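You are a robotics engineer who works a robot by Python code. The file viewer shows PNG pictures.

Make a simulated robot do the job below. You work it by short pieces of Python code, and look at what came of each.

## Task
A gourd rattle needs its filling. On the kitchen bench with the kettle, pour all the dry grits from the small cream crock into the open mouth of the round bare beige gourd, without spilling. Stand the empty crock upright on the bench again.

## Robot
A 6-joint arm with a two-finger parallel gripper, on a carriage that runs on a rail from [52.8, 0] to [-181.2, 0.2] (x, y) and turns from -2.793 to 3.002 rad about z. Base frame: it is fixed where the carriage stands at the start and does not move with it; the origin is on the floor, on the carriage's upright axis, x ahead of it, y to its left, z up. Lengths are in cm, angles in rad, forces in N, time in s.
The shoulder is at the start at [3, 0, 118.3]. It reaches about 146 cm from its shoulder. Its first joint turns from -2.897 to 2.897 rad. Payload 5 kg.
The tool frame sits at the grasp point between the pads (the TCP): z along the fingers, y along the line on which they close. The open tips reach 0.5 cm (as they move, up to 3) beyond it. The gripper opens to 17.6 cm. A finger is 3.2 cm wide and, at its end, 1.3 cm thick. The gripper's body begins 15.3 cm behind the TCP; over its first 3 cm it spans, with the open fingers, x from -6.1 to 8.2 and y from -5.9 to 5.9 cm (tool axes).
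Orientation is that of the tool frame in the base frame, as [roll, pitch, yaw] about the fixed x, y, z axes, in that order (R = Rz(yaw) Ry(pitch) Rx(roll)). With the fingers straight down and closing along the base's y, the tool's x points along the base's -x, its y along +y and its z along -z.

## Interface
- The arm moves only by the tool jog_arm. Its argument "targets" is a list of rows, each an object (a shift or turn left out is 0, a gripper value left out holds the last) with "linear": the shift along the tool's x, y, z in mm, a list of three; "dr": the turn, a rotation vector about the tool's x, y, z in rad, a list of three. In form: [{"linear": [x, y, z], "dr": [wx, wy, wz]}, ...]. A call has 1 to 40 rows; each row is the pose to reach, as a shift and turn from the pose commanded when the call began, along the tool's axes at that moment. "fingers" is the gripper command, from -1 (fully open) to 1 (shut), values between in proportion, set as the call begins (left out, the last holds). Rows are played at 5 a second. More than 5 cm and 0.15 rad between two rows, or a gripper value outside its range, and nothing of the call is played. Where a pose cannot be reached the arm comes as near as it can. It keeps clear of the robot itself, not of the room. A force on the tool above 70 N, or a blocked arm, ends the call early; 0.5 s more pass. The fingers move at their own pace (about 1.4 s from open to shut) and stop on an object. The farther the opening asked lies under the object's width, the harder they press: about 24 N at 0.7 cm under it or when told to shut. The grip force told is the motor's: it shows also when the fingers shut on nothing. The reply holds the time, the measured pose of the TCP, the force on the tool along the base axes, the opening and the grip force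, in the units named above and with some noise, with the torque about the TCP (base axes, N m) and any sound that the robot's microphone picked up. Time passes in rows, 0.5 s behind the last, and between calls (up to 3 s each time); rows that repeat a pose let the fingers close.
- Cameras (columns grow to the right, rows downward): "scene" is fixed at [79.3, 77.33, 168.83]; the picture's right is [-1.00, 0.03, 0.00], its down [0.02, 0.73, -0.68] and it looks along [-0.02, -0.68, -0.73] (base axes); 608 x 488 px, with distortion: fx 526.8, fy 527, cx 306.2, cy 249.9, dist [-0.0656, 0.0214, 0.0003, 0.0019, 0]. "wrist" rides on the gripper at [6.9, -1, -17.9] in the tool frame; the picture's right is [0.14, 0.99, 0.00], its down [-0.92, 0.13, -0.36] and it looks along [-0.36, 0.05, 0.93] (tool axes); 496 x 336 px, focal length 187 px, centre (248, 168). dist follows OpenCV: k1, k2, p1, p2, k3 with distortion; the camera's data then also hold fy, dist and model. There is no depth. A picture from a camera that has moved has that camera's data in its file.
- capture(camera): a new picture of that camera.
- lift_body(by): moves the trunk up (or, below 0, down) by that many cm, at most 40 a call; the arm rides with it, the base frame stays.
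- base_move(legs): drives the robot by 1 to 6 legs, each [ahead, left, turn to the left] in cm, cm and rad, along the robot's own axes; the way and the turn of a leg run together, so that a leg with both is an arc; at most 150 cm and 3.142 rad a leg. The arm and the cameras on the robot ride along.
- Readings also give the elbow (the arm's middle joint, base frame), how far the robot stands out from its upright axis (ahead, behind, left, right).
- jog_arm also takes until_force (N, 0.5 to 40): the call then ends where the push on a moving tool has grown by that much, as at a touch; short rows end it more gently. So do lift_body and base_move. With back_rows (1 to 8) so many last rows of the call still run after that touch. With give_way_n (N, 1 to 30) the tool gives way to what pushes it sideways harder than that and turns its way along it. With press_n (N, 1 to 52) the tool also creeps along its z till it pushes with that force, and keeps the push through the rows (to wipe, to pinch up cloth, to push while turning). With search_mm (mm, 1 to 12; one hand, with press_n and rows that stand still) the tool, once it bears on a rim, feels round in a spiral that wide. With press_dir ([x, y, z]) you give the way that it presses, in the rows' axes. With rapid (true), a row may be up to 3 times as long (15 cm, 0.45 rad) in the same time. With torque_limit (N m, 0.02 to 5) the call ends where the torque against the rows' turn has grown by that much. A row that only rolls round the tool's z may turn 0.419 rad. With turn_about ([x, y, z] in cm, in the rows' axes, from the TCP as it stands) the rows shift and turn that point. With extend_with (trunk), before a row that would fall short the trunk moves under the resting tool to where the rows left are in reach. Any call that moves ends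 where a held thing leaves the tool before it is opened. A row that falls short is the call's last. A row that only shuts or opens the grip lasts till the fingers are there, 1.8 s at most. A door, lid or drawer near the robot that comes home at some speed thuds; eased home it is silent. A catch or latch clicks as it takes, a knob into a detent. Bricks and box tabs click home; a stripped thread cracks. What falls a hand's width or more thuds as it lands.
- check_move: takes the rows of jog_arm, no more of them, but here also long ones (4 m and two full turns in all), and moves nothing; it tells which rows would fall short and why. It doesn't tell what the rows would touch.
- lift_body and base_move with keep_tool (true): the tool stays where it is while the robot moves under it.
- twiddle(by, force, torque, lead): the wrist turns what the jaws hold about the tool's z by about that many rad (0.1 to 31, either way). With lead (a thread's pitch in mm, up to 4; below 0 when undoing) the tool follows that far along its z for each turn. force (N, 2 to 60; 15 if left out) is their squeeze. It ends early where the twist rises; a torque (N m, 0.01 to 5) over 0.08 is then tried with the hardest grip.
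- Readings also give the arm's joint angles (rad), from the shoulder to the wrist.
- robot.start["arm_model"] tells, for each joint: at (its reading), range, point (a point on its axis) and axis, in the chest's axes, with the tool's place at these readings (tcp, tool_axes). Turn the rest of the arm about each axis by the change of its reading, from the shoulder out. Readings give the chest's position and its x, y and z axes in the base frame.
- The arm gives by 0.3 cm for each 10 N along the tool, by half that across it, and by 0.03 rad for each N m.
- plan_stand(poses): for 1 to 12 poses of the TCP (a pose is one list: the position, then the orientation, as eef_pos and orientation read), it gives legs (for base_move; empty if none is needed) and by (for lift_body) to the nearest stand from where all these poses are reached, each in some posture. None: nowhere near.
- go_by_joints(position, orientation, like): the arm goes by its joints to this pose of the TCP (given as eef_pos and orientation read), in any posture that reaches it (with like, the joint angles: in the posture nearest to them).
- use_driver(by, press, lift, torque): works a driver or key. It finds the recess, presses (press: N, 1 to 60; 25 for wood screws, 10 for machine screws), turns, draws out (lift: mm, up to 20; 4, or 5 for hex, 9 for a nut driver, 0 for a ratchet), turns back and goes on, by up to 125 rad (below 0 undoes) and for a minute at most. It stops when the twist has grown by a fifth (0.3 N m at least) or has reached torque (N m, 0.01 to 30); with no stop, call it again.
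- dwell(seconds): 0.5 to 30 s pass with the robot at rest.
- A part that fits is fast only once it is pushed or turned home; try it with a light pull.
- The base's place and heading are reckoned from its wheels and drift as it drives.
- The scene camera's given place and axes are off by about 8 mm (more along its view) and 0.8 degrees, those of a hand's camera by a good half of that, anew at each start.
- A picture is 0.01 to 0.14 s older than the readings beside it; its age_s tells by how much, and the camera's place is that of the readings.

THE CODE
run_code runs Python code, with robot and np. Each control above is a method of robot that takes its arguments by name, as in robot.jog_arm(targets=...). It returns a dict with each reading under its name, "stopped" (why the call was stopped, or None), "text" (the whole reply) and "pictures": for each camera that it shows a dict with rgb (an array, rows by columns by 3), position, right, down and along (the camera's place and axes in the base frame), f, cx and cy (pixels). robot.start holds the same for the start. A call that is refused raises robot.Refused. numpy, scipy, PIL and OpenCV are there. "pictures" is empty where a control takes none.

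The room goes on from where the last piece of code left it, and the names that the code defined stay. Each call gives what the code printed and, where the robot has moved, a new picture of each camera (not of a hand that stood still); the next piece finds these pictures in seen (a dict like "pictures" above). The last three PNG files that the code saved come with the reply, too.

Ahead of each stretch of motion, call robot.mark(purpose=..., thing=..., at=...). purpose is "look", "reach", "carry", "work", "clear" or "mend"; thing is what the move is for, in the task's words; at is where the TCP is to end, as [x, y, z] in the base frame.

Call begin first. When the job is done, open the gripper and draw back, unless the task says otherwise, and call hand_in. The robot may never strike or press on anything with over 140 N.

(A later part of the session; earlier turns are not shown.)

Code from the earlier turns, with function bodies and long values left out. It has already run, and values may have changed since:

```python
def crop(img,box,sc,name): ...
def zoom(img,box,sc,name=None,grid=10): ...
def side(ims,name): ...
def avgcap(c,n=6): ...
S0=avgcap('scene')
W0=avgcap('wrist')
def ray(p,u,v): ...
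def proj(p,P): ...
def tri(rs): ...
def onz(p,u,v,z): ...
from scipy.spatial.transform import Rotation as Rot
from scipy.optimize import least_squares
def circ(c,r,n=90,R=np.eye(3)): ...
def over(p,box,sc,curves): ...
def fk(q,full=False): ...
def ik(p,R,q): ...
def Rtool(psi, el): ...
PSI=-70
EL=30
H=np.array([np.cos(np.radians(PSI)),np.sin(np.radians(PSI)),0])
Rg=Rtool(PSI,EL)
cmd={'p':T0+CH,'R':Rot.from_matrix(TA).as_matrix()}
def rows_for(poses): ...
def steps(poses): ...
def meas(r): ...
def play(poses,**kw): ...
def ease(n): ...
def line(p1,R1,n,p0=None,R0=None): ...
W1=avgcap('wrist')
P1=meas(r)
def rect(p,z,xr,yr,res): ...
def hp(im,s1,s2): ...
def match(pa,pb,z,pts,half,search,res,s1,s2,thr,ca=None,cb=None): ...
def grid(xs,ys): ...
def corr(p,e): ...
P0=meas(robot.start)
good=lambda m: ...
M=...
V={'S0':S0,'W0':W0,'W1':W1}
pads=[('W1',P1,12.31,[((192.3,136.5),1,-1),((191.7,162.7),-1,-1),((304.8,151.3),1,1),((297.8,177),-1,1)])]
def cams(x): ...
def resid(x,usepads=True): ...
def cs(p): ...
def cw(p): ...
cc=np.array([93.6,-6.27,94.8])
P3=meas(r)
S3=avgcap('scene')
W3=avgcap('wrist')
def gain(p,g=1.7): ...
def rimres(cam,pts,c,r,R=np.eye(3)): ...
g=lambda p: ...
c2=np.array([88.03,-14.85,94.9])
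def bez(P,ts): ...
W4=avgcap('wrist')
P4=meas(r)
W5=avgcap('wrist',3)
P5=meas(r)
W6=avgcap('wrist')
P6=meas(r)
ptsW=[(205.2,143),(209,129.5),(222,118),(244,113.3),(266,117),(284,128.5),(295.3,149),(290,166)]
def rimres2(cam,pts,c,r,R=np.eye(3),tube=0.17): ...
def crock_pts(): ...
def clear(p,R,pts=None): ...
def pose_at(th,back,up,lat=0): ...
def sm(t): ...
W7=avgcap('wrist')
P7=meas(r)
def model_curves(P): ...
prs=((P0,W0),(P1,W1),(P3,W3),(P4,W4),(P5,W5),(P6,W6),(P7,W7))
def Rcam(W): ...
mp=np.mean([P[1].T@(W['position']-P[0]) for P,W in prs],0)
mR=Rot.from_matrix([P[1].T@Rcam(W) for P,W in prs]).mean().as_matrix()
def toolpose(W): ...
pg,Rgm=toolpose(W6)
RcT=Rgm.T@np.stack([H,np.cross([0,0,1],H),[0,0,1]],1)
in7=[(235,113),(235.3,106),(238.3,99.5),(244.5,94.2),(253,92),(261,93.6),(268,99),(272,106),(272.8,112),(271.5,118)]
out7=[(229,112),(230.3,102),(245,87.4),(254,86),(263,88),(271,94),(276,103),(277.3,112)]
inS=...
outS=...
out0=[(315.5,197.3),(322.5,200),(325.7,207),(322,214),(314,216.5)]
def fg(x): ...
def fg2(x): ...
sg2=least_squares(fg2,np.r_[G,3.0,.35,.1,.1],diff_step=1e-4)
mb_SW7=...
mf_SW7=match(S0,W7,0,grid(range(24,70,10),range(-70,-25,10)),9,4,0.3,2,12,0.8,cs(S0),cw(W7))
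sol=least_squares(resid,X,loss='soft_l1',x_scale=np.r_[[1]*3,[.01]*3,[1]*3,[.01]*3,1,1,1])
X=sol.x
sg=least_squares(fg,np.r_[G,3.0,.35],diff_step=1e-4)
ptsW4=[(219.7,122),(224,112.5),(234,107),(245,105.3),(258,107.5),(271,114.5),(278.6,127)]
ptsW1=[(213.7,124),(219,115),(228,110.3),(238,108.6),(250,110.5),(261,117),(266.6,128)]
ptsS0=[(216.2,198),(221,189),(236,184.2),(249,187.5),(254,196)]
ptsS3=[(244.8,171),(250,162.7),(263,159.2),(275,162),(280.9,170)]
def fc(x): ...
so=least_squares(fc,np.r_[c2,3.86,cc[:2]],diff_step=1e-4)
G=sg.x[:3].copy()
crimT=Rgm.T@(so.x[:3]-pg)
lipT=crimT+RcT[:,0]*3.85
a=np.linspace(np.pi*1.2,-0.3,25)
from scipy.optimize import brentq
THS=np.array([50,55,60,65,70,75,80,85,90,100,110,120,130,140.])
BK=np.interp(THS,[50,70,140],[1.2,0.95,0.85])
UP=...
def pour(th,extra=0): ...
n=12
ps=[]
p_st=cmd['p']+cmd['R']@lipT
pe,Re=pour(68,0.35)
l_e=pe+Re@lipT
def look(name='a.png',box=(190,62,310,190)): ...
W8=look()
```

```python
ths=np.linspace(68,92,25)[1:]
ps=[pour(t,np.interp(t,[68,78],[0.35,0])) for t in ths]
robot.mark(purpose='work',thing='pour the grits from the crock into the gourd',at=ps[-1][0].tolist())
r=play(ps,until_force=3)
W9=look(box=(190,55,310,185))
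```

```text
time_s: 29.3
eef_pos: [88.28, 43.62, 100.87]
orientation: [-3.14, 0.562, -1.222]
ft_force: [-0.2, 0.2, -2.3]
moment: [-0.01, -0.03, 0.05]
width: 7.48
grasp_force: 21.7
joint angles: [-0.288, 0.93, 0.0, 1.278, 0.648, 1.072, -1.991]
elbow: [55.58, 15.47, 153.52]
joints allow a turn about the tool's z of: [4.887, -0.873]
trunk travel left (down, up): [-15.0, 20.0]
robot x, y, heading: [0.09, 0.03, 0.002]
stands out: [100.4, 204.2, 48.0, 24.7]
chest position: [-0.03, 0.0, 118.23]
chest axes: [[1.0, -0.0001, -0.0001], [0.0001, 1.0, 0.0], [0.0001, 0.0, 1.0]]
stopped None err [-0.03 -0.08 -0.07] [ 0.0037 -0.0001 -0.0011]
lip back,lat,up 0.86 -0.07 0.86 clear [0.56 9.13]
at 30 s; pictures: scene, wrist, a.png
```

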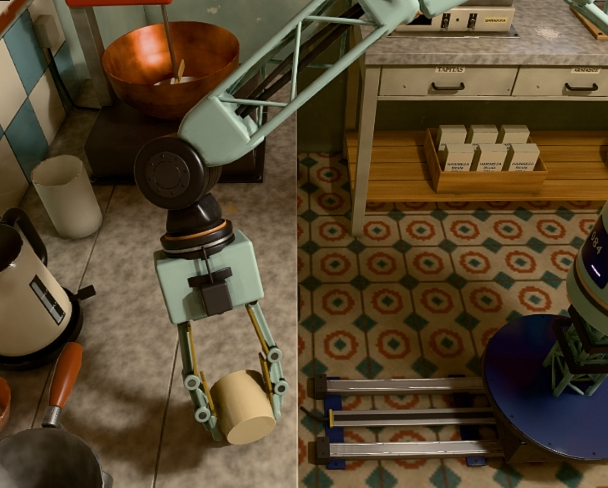

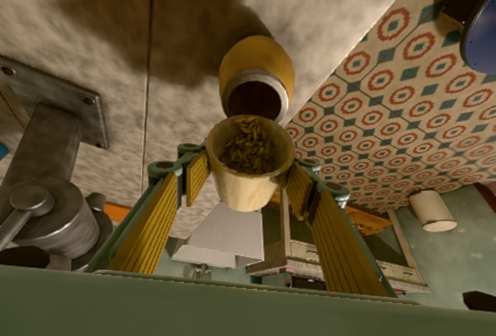

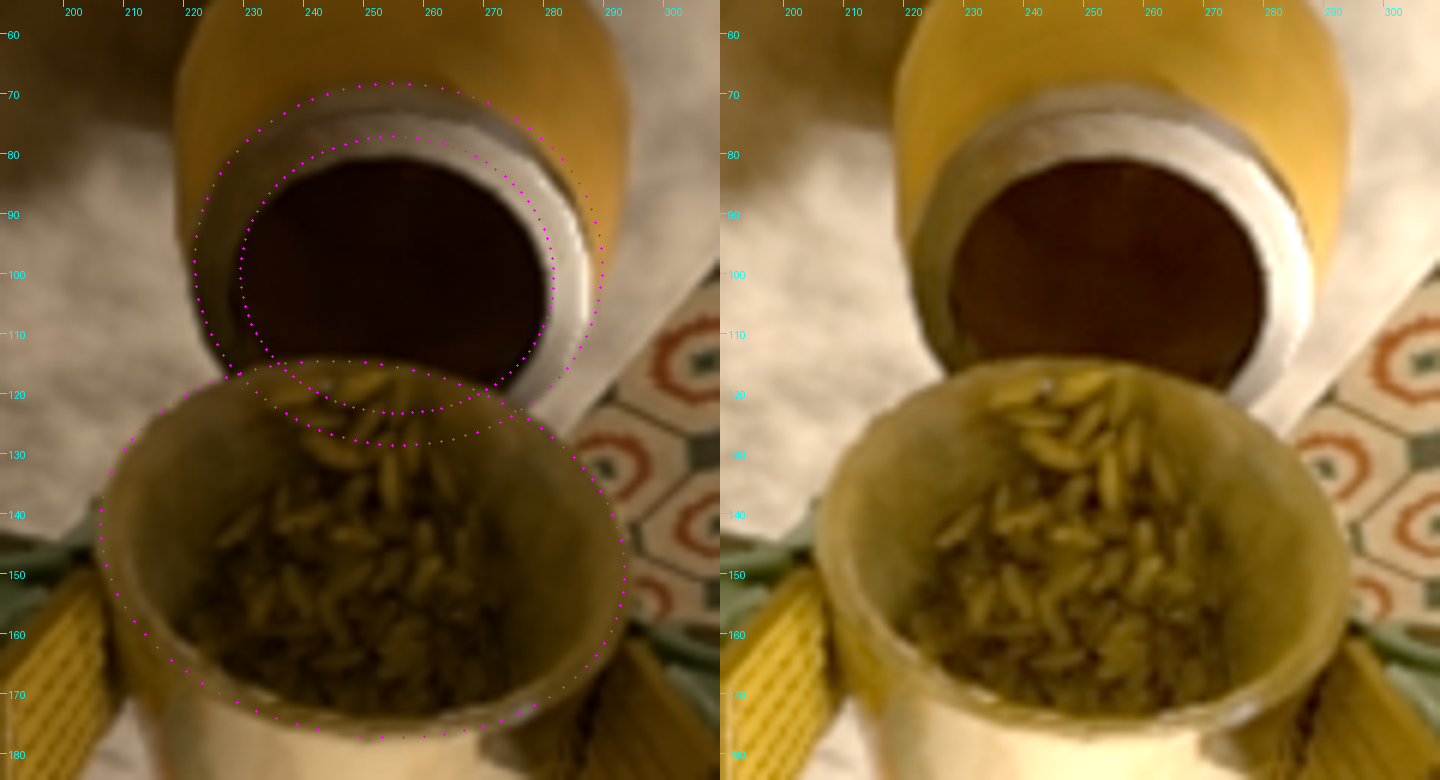

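```python
in8=[(230.3,103),(232.5,91),(241,80.3),(255,76),(268,80),(277,91),(279,103),(276.5,113)]
in9=[(227.5,104),(231,92),(241,83.3),(254,80.3),(268,84),(278,93.5),(280.6,104),(278,113)]
sf=least_squares(lambda x:np.r_[rimres(cw(W7),in7,x[:3],x[3]),rimres(cw(W8),in8,x[:3],x[3]),rimres(cw(W9),in9,x[:3],x[3])],np.r_[G,2.6],diff_step=1e-4)
print(sf.x,sf.fun.round(1),'vs G: fwd,lat,up',(sf.x[:3]-G)@H,(sf.x[:3]-G)@Rg[:,1],sf.x[2]-G[2])
```

```text
[89.6974056  40.05908611 96.63458601  2.5973344 ] [-1.  -0.7 -0.5 -0.6 -0.6 -0.4 -0.2  0.3  0.4  0.3 -0.2  0.1  0.6  0.6
  0.7  0.5  0.4  0.4  1.1  0.5  0.  -0.2 -0.5 -0.5 -0.6 -0.7] vs G: fwd,lat,up -0.05773026087975553 -0.05615539732834577 0.38354538609307554
at 30 s; pictures: none, as the robot has not moved
```

```python
ths=np.linspace(92,107,35)[1:]
ps=[pour(t,0.05) for t in ths]
robot.mark(purpose='work',thing='pour the grits from the crock into the gourd',at=ps[-1][0].tolist())
r=play(ps,until_force=4)
W10=look(box=(190,55,310,185))
```

```text
time_s: 36.9
eef_pos: [88.63, 42.61, 101.04]
orientation: [-3.139, 0.819, -1.216]
ft_force: [-1.0, 0.0, -1.8]
moment: [-0.03, -0.03, 0.06]
width: 7.48
grasp_force: 21.9
joint angles: [-0.208, 0.99, 0.0, 1.265, 0.88, 1.21, -2.183]
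elbow: [58.59, 11.83, 150.25]
joints allow a turn about the tool's z of: [5.061, -0.698]
trunk travel left (down, up): [-15.0, 20.0]
robot x, y, heading: [0.09, 0.03, 0.002]
stands out: [103.7, 204.2, 47.3, 24.7]
chest position: [-0.02, 0.0, 118.23]
chest axes: [[1.0, 0.0, -0.0001], [0.0, 1.0, 0.0], [0.0001, 0.0, 1.0]]
stopped None err [-0.07 -0.03 -0.08] [-0.0006 -0.0021  0.0038]
lip back,lat,up 0.79 -0.03 0.35 clear [0.59 8.63]
at 38 s; pictures: scene, wrist, a.png
```

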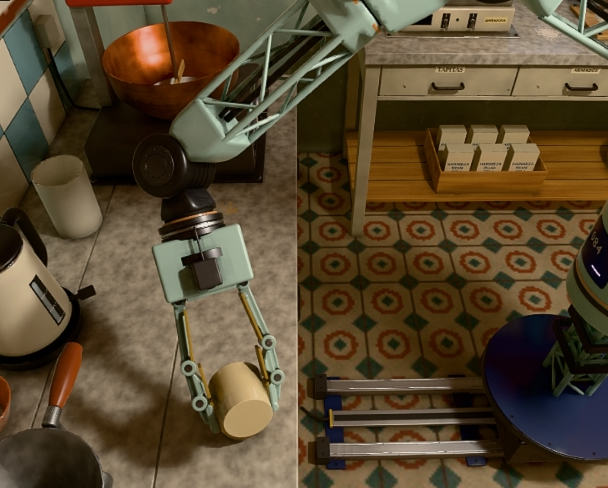

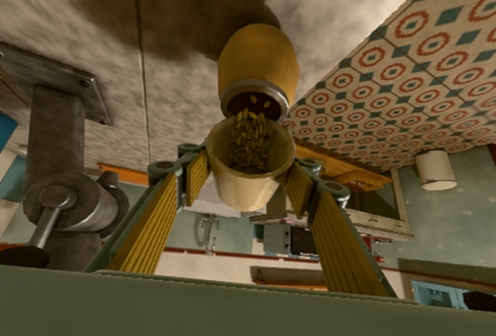

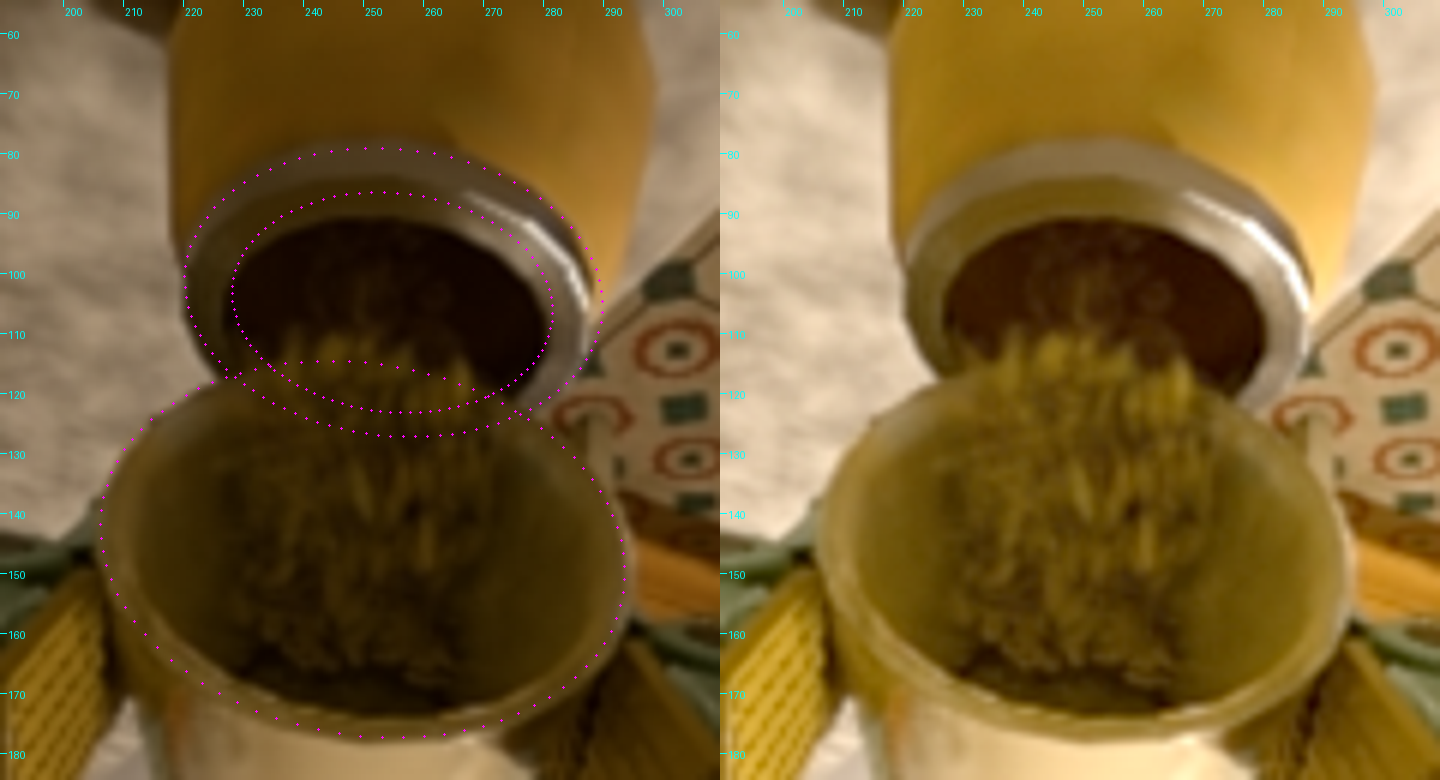

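```python
ths=107+13*(np.arange(1,31)/30)**1.4
ps=[pour(t,0.05) for t in ths]
robot.mark(purpose='work',thing='pour the grits from the crock into the gourd',at=ps[-1][0].tolist())
r=play(ps,until_force=4)
W11=look(box=(190,65,310,195))
```

```text
time_s: 44.1
eef_pos: [89.15, 41.46, 101.23]
orientation: [3.132, 1.049, -1.226]
ft_force: [-0.3, 0.5, -2.5]
moment: [0.02, 0.02, 0.02]
width: 7.48
grasp_force: 21.8
joint angles: [-0.15, 1.066, 0.0, 1.232, 1.047, 1.37, -2.293]
elbow: [61.58, 8.95, 145.8]
joints allow a turn about the tool's z of: [5.236, -0.698]
trunk travel left (down, up): [-15.0, 20.0]
robot x, y, heading: [0.09, 0.03, 0.002]
stands out: [106.0, 204.2, 46.4, 24.7]
chest position: [-0.02, 0.0, 118.23]
chest axes: [[1.0, 0.0, -0.0001], [0.0, 1.0, 0.0], [0.0001, 0.0, 1.0]]
stopped None err [ 0.08 -0.16 -0.11] [0.0001 0.0051 0.004 ]
lip back,lat,up 0.92 0.06 0.23 clear [0.5  8.52]
at 44 s; pictures: scene, wrist, a.png
```

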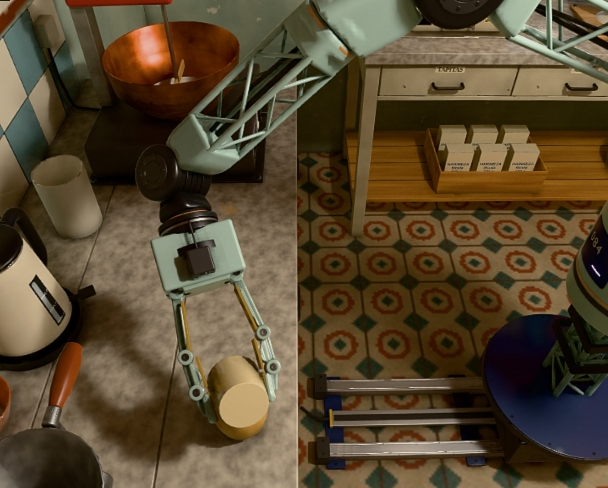

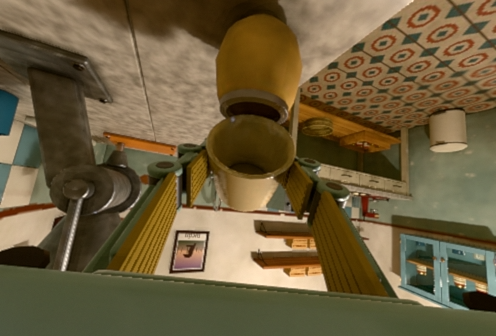

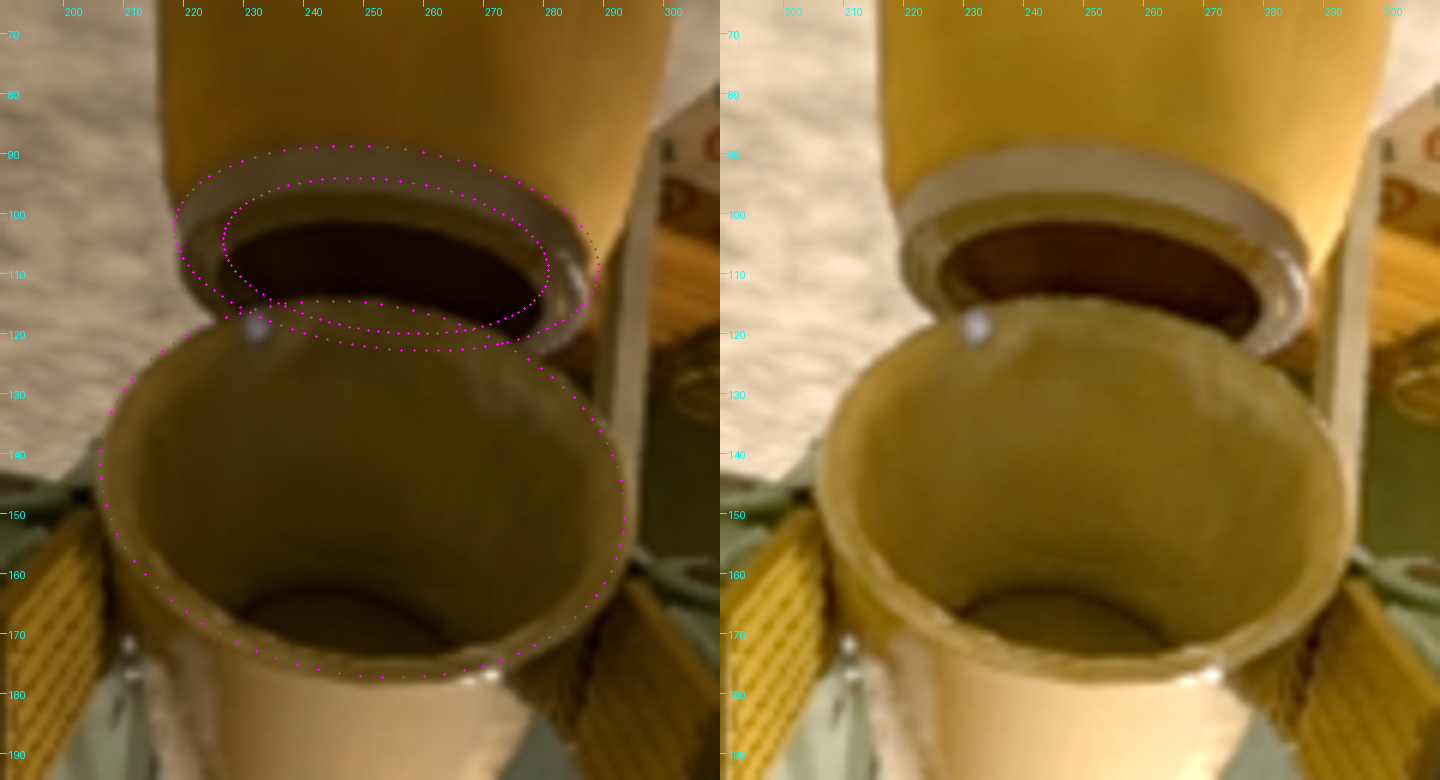

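```python
zoom(gain(W11,1.5)['rgb'],(110,0,390,160),5,'a.png',grid=20)
zoom(gain(W10,1.5)['rgb'],(110,0,390,160),5,'b.png',grid=20)
D=np.array([93.6,-6.1,pg[2]]);print(D)
p0=cmd['p'].copy();pe=D+[0,0,0.9]
n=28;ts=ease(n)
pts=bez([p0,p0+[0,-1,7],p0+[1,-14,9],pe+[0,10,12],pe+[0,0,7],pe],ts)
back=[(p,Rtool(PSI,EL+120*(1-sm((i+1-1)/(n-4))))) for i,p in enumerate(pts)]
print(steps(back))
q=np.array(r['joint angles'])
for p,R in back:
    q,e=ik(p,R,q);print(p.round(1),np.round(clear(p,R),1),q.round(2),fk(q,True)[2][5].round(0))
print(robot.check_move(targets=rows_for(back))['text'])
```

```text
[93.6        -6.1        91.78815327]
(np.float64(4.01769253813999), 0.13059668534888114)
[ 89.1  41.6 101.5] [0.6 8.7] [-0.15  1.06  0.    1.24  1.05  1.36 -2.3 ] [ 99.  14. 118.]
[ 89.1  41.5 101.8] [1. 9.] [-0.15  1.05  0.    1.24  1.04  1.36 -2.29] [ 99.  15. 119.]
[ 89.1  41.3 102.4] [1.5 9.6] [-0.15  1.04  0.    1.24  1.02  1.34 -2.27] [ 99.  15. 120.]
[ 89.1  41.  103.1] [ 2.1 10.4] [-0.16  1.01  0.    1.25  0.98  1.32 -2.24] [ 98.  15. 122.]
[ 89.2  40.4 103.9] [ 2.8 11.3] [-0.17  0.99  0.    1.25  0.92  1.29 -2.21] [ 98.  16. 125.]
[ 89.2  39.4 104.7] [ 3.5 12.3] [-0.17  0.95  0.    1.26  0.85  1.25 -2.16] [ 97.  17. 128.]
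[ 89.4  38.  105.5] [ 4.5 13.2] [-0.18  0.92  0.    1.26  0.77  1.22 -2.11] [ 97.  17. 131.]
[ 89.5  36.2 106.2] [ 5.9 14.2] [-0.19  0.89  0.    1.27  0.66  1.18 -2.05] [ 96.  18. 133.]
[ 89.8  33.8 106.7] [ 6.6 15. ] [-0.2   0.86  0.    1.28  0.55  1.15 -1.99] [ 95.  19. 136.]
[ 90.1  31.  107. ] [ 7.1 15.4] [-0.21  0.83  0.    1.3   0.43  1.11 -1.92] [ 94.  19. 138.]
[ 90.4  27.7 107. ] [ 8.7 15. ] [-0.21  0.81  0.    1.31  0.29  1.07 -1.85] [ 93.  20. 139.]
[ 90.8  24.1 106.9] [11.5 14.5] [-0.22  0.79  0.    1.34  0.15  1.04 -1.78] [ 92.  20. 140.]
[ 91.2  20.3 106.4] [14.8 13.8] [-0.23  0.77  0.    1.37 -0.    0.99 -1.69] [ 91.  20. 140.]
[ 91.6  16.4 105.8] [17.7 13. ] [-0.23  0.77  0.    1.41 -0.16  0.95 -1.6 ] [ 90.  20. 139.]
[ 92.1  12.5 104.9] [20.7 12. ] [-0.23  0.77  0.    1.45 -0.33  0.92 -1.49] [ 89.  20. 137.]
[ 92.4   8.8 103.9] [23.8 11. ] [-0.24  0.78  0.    1.49 -0.5   0.89 -1.36] [ 88.  20. 135.]
[ 92.8   5.4 102.7] [24.4  9.9] [-0.24  0.79  0.    1.53 -0.67  0.88 -1.23] [ 87.  20. 132.]
[ 93.    2.4 101.5] [24.1  8.8] [-0.24  0.81  0.    1.57 -0.84  0.88 -1.09] [ 86.  21. 129.]
[ 9.320e+01 -1.000e-01  1.002e+02] [24.1  7.7] [-0.24  0.84  0.    1.6  -0.99  0.9  -0.96] [ 86.  21. 125.]
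[93.4 -2.1 99. ] [24.2  6.6] [-0.25  0.87  0.    1.62 -1.11  0.94 -0.84] [ 85.  21. 122.]
[93.5 -3.6 97.7] [24.5  5.5] [-0.25  0.91  0.    1.63 -1.21  0.97 -0.75] [ 85.  21. 119.]
[93.6 -4.7 96.6] [24.6  4.6] [-0.25  0.94  0.    1.64 -1.28  1.01 -0.68] [ 84.  21. 116.]
[93.6 -5.4 95.5] [24.7  3.6] [-0.25  0.96  0.    1.65 -1.33  1.05 -0.62] [ 84.  21. 113.]
[93.6 -5.8 94.6] [24.7  2.8] [-0.26  0.99  0.    1.65 -1.37  1.07 -0.59] [ 84.  21. 112.]
[93.6 -6.  93.8] [24.8  2. ] [-0.26  1.    0.    1.65 -1.38  1.07 -0.57] [ 84.  21. 110.]
[93.6 -6.1 93.2] [24.7  1.4] [-0.25  1.01  0.    1.64 -1.38  1.07 -0.56] [ 84.  21. 110.]
[93.6 -6.1 92.8] [24.7  1.1] [-0.25  1.01  0.    1.64 -1.39  1.07 -0.56] [ 84.  21. 109.]
[93.6 -6.1 92.7] [24.7  0.9] [-0.25  1.01  0.    1.64 -1.39  1.07 -0.56] [ 84.  21. 109.]
every row is in reach
at 44 s; pictures: scene, wrist, a.png, b.png
```

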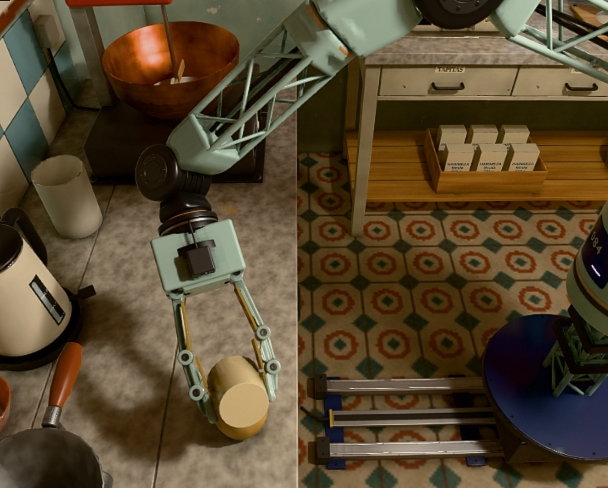

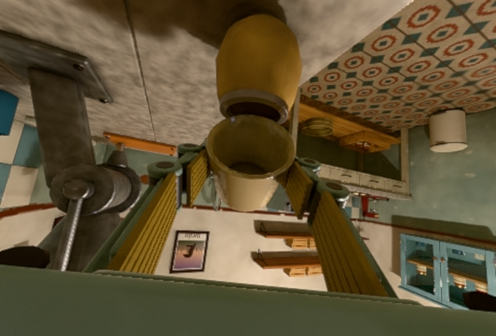

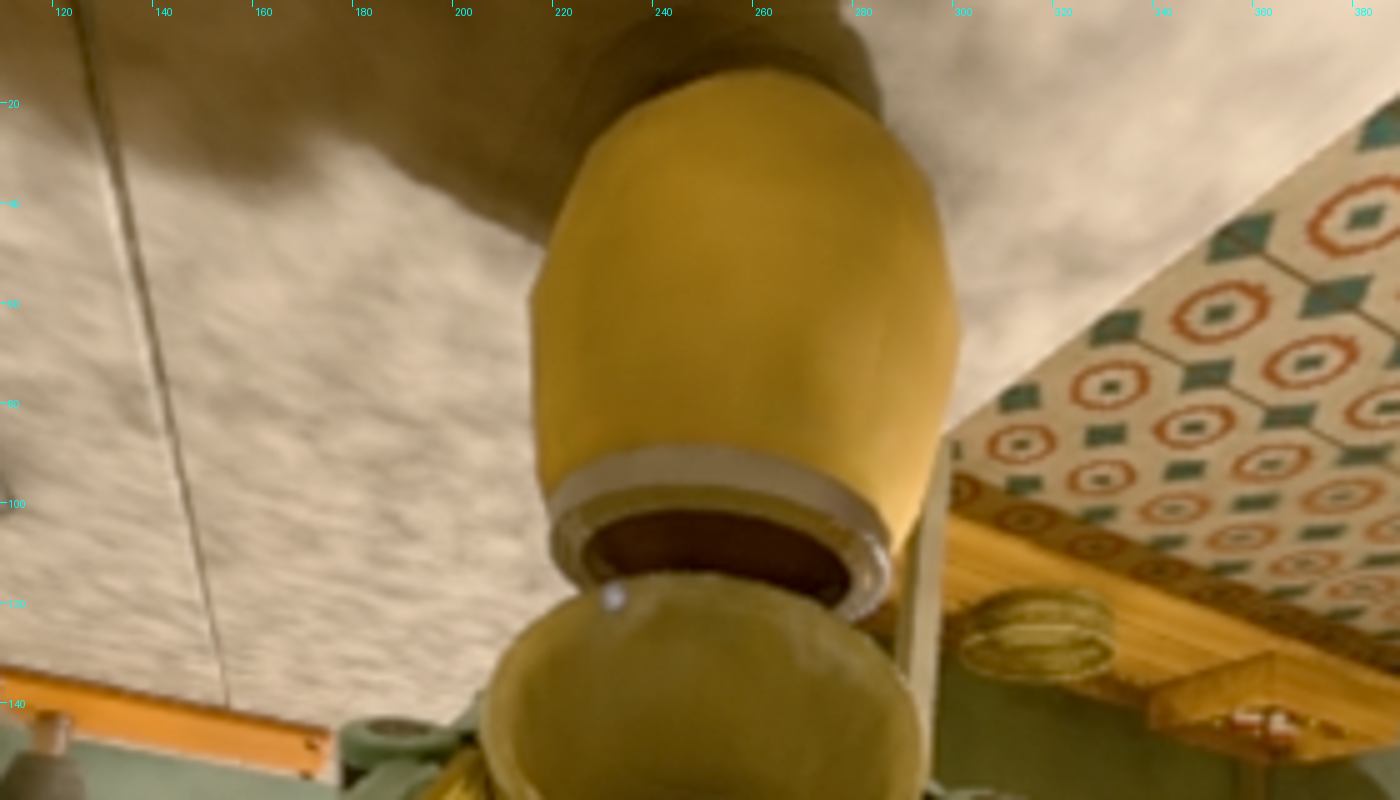

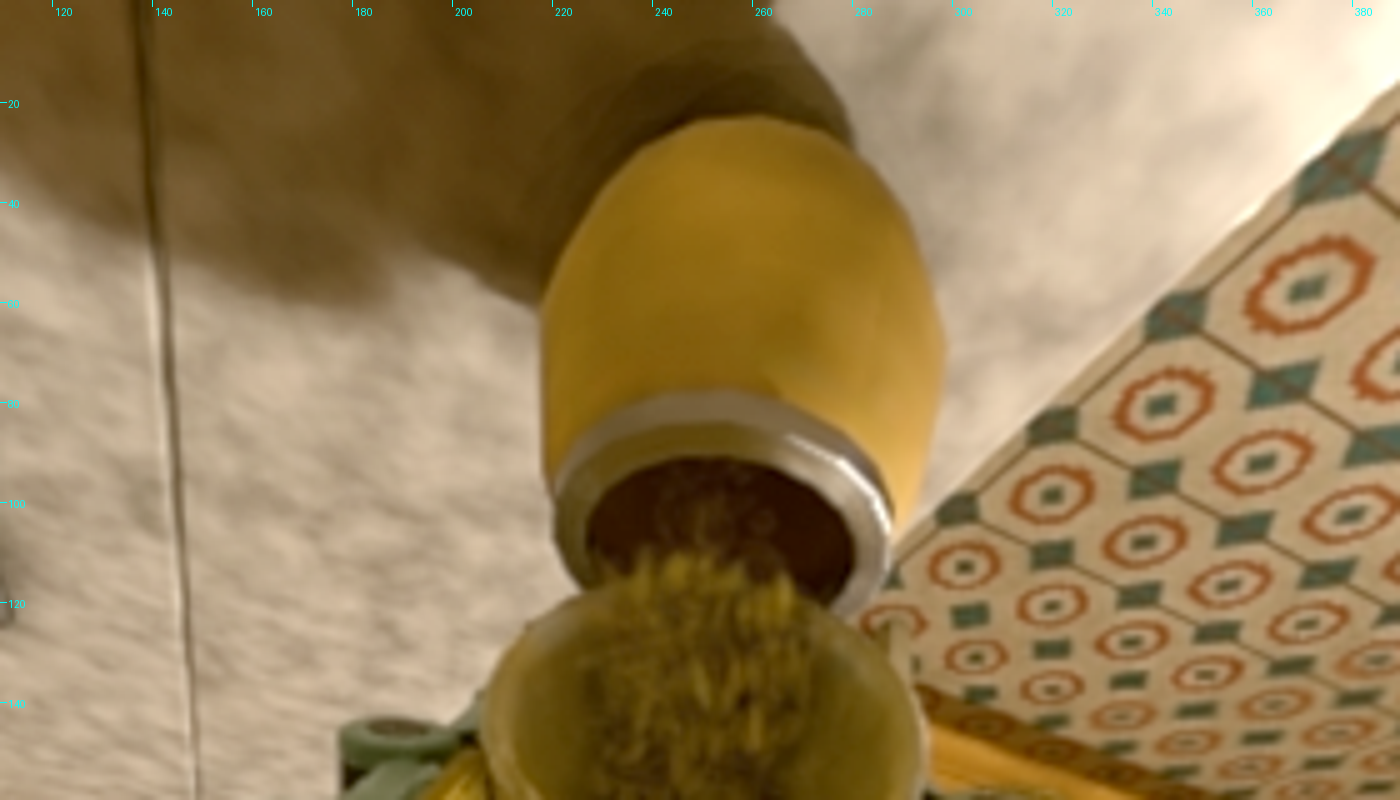

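```python
robot.mark(purpose='carry',thing='empty crock',at=D.tolist())
r=play(back)
if r['stopped'] is None:
    ps=[(pe-[0,0,dz],Rg) for dz in (0.3,0.55,0.75,0.9,1.05,1.2)]
    r=play(ps,until_force=3)
W12=avgcap('wrist');S12=avgcap('scene')
print(toolpose(W12)[0])
side([zoom(gain(W12)['rgb'],(190,100,310,220),6),zoom(gain(S12,1.5)['rgb'],(180,350,300,470),6)],'a.png')
```

```text
time_s: 50.1
eef_pos: [93.64, -6.22, 92.68]
orientation: [-3.137, -1.048, -1.226]
ft_force: [-0.7, 0.6, -1.1]
moment: [-0.01, -0.03, 0.02]
width: 7.44
grasp_force: 21.3
joint angles: [-0.255, 1.014, 0.0, 1.646, -1.389, 1.07, -0.552]
elbow: [58.48, 14.44, 148.96]
joints allow a turn about the tool's z of: [3.491, -2.443]
trunk travel left (down, up): [-15.0, 20.0]
robot x, y, heading: [0.09, 0.03, 0.002]
stands out: [99.5, 204.2, 34.1, 24.7]
chest position: [-0.02, 0.0, 118.23]
chest axes: [[1.0, 0.0, -0.0001], [0.0, 1.0, 0.0], [0.0001, 0.0, 1.0]]
stopped None err [ 0.04 -0.12 -0.01] [ 0.     -0.0024 -0.0003]
time_s: 51.7
eef_pos: [93.56, -6.18, 91.89]
orientation: [-3.131, -1.05, -1.232]
ft_force: [0.7, -0.1, 0.4]
moment: [-0.02, -0.15, -0.02]
width: 7.44
grasp_force: 21.0
joint angles: [-0.255, 1.025, 0.0, 1.642, -1.395, 1.068, -0.539]
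elbow: [59.08, 14.42, 148.3]
joints allow a turn about the tool's z of: [3.491, -2.443]
trunk travel left (down, up): [-15.0, 20.0]
robot x, y, heading: [0.09, 0.03, 0.002]
stands out: [99.5, 204.2, 34.1, 24.7]
chest position: [-0.03, 0.0, 118.23]
chest axes: [[1.0, 0.0001, 0.0], [-0.0001, 1.0, 0.0], [0.0, 0.0, 1.0]]
stopped in row 5: the force on the tool changed by as much as was asked; the commanded pose now lies on the row's line, as far along as the tool got
stopped stopped in row 5: the force on the tool changed by as much as was asked; the commanded pose now lies on the row's line, as far along as the tool got err [-0.04 -0.08  0.4 ] [-0.0009 -0.0059 -0.0011]
[93.64978046 -6.14002544 91.71909176]
at 52 s; pictures: scene, wrist, a.png
```

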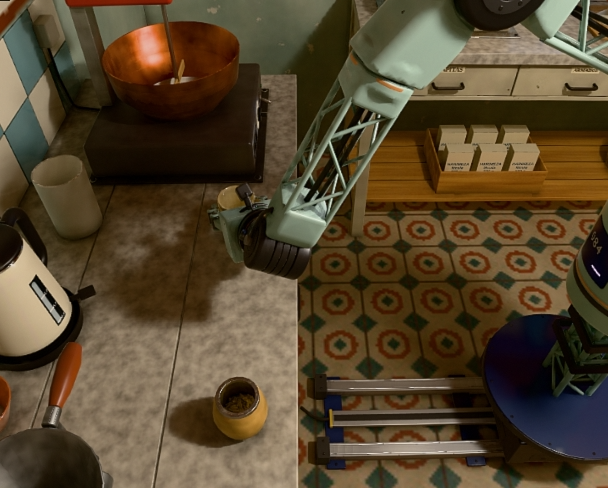

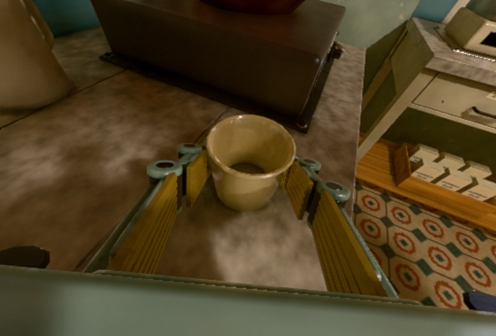

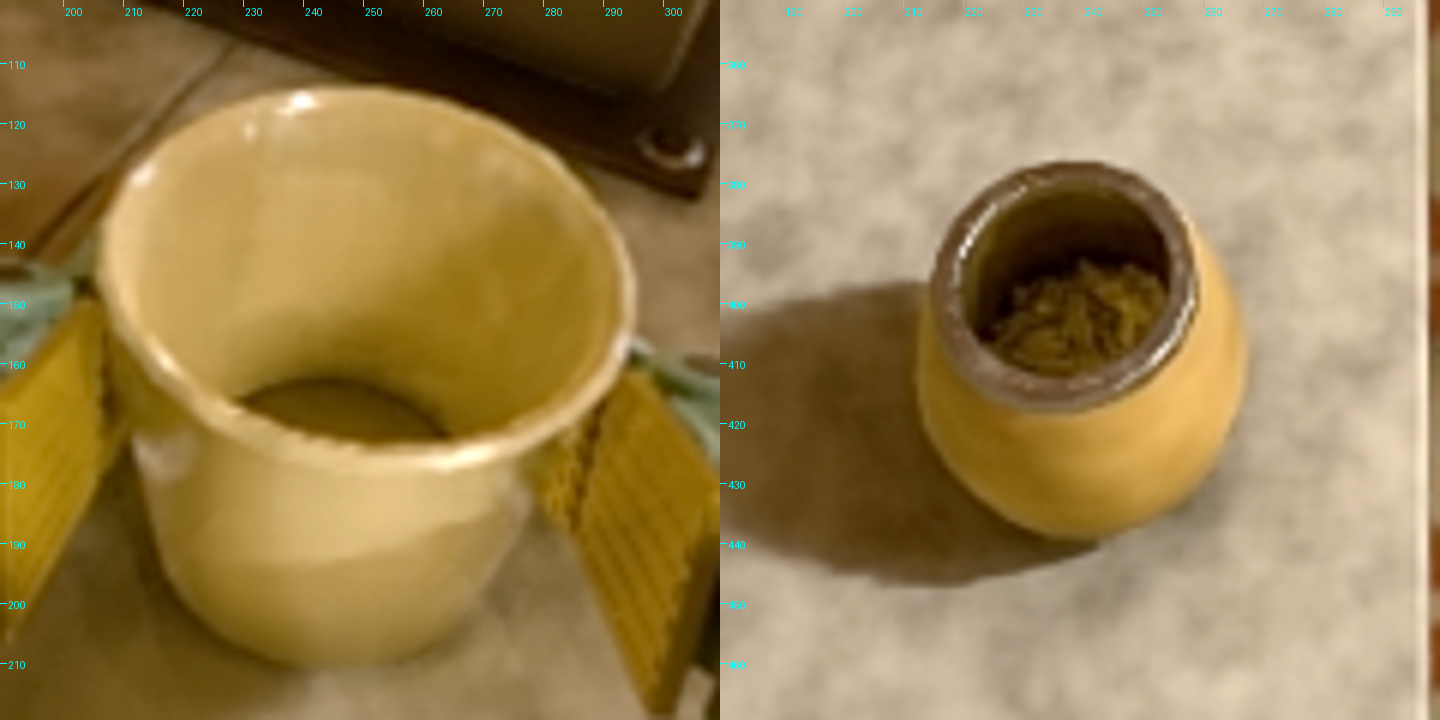

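```python
cmd['R']=Rg;cmd['p']=np.array([93.6,-6.1,91.7])
p0=cmd['p'].copy();pe=p0-Rg[:,2]*14+[0,0,9]
robot.mark(purpose='clear',thing='empty crock',at=pe.tolist())
r=play([(p0,Rg)],fingers=-0.55)
if r['width']>11:
    ps=[(p,Rg) for p in bez([p0,p0-Rg[:,2]*9,pe],ease(10))];print(steps(ps))
    r=play(ps)
W13=avgcap('wrist');S13=avgcap('scene')
zoom(gain(W13,1.5)['rgb'],(170,100,320,230),7,'a.png')
side([zoom(gain(S0,1.4)['rgb'],(0,130,310,488),2,grid=50),zoom(gain(S13,1.4)['rgb'],(0,130,310,488),2,grid=50)],'b.png')
```

```text
time_s: 52.7
eef_pos: [93.6, -6.19, 91.9]
orientation: [3.141, -1.046, -1.224]
ft_force: [0.1, -0.9, -0.3]
mean force: [0.24, -0.02, -0.05]
moment: [-0.01, 0.01, 0.0]
width: 13.59
grasp_force: 0.1
joint angles: [-0.253, 1.025, 0.0, 1.639, -1.388, 1.066, -0.552]
elbow: [59.08, 14.42, 148.3]
joints allow a turn about the tool's z of: [3.491, -2.443]
trunk travel left (down, up): [-15.0, 20.0]
robot x, y, heading: [0.09, 0.03, 0.002]
stands out: [102.3, 204.2, 34.1, 24.7]
chest position: [-0.03, 0.0, 118.23]
chest axes: [[1.0, 0.0, 0.0], [0.0, 1.0, 0.0], [0.0, 0.0, 1.0]]
stopped None err [ 0.   -0.09  0.2 ] [ 0.001   0.0007 -0.0028]
(np.float64(3.0512996867197417), 0.0)
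time_s: 55.1
eef_pos: [89.39, 5.15, 107.78]
orientation: [-3.14, -1.043, -1.221]
ft_force: [1.0, 0.8, 0.2]
moment: [0.01, 0.02, -0.02]
width: 13.59
grasp_force: 0.1
joint angles: [-0.398, 0.824, 0.0, 1.658, -1.192, 1.189, -0.719]
elbow: [49.89, 19.65, 158.95]
joints allow a turn about the tool's z of: [3.665, -2.269]
trunk travel left (down, up): [-15.0, 20.0]
robot x, y, heading: [0.09, 0.03, 0.002]
stands out: [98.1, 204.2, 37.9, 24.7]
chest position: [-0.03, 0.0, 118.23]
chest axes: [[1.0, 0.0, 0.0], [0.0, 1.0, 0.0], [0.0, 0.0, 1.0]]
stopped None err [-0.06 -0.14  0.08] [0.0042 0.0007 0.0021]
at 55 s; pictures: scene, wrist, a.png, b.png
```

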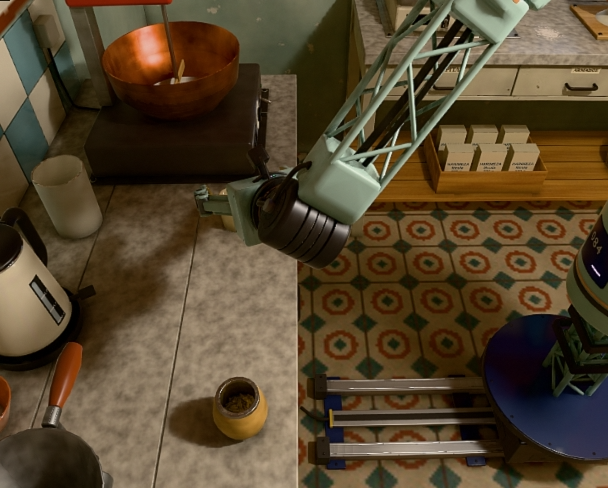

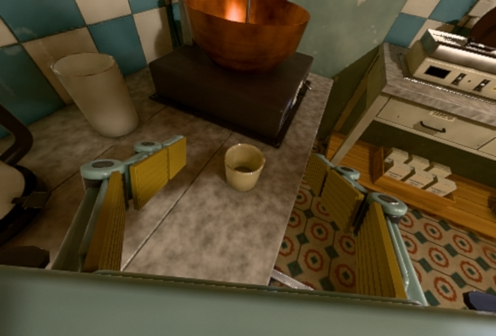

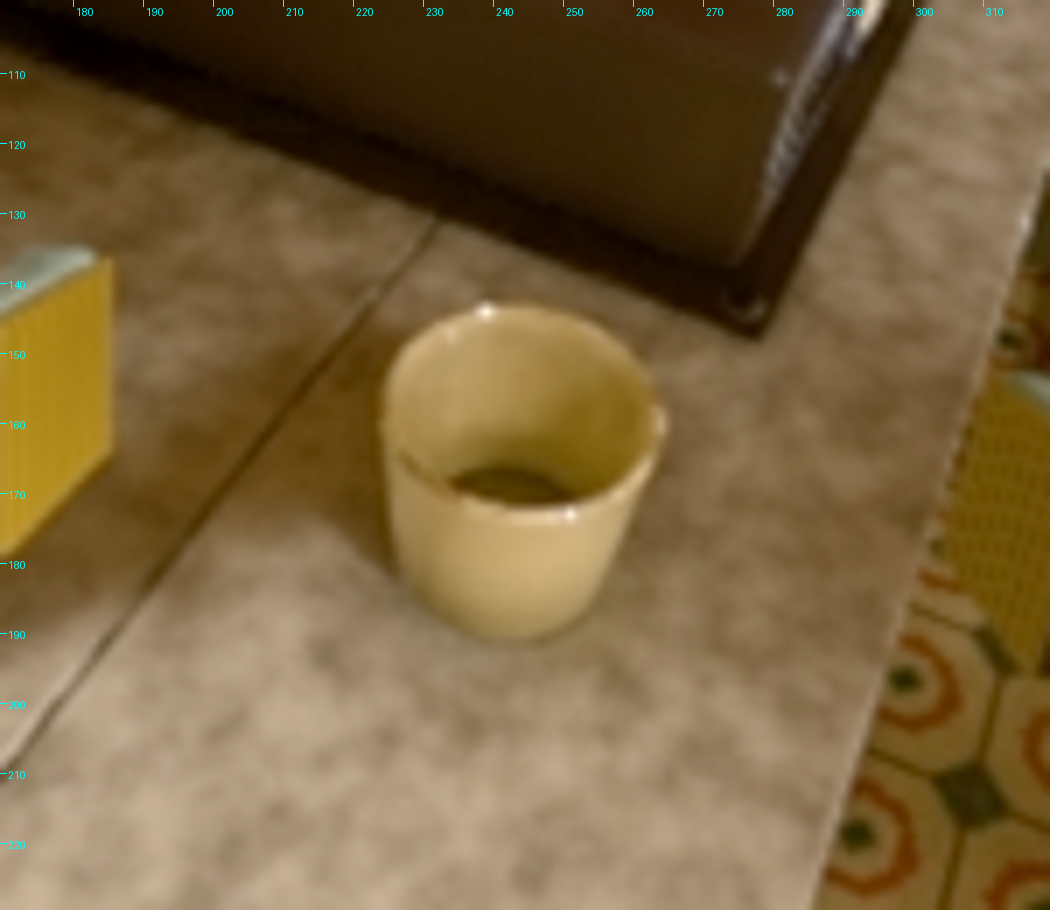

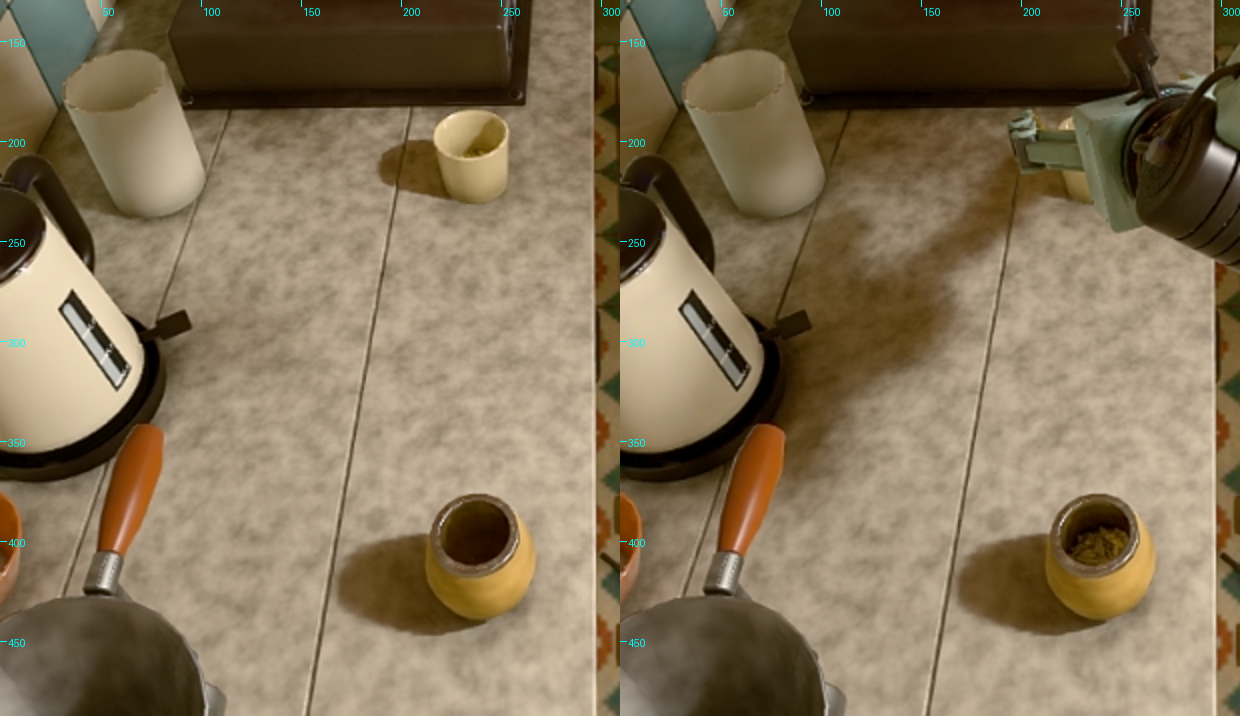

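Request:
hand_in()

```text
Handed in.
```

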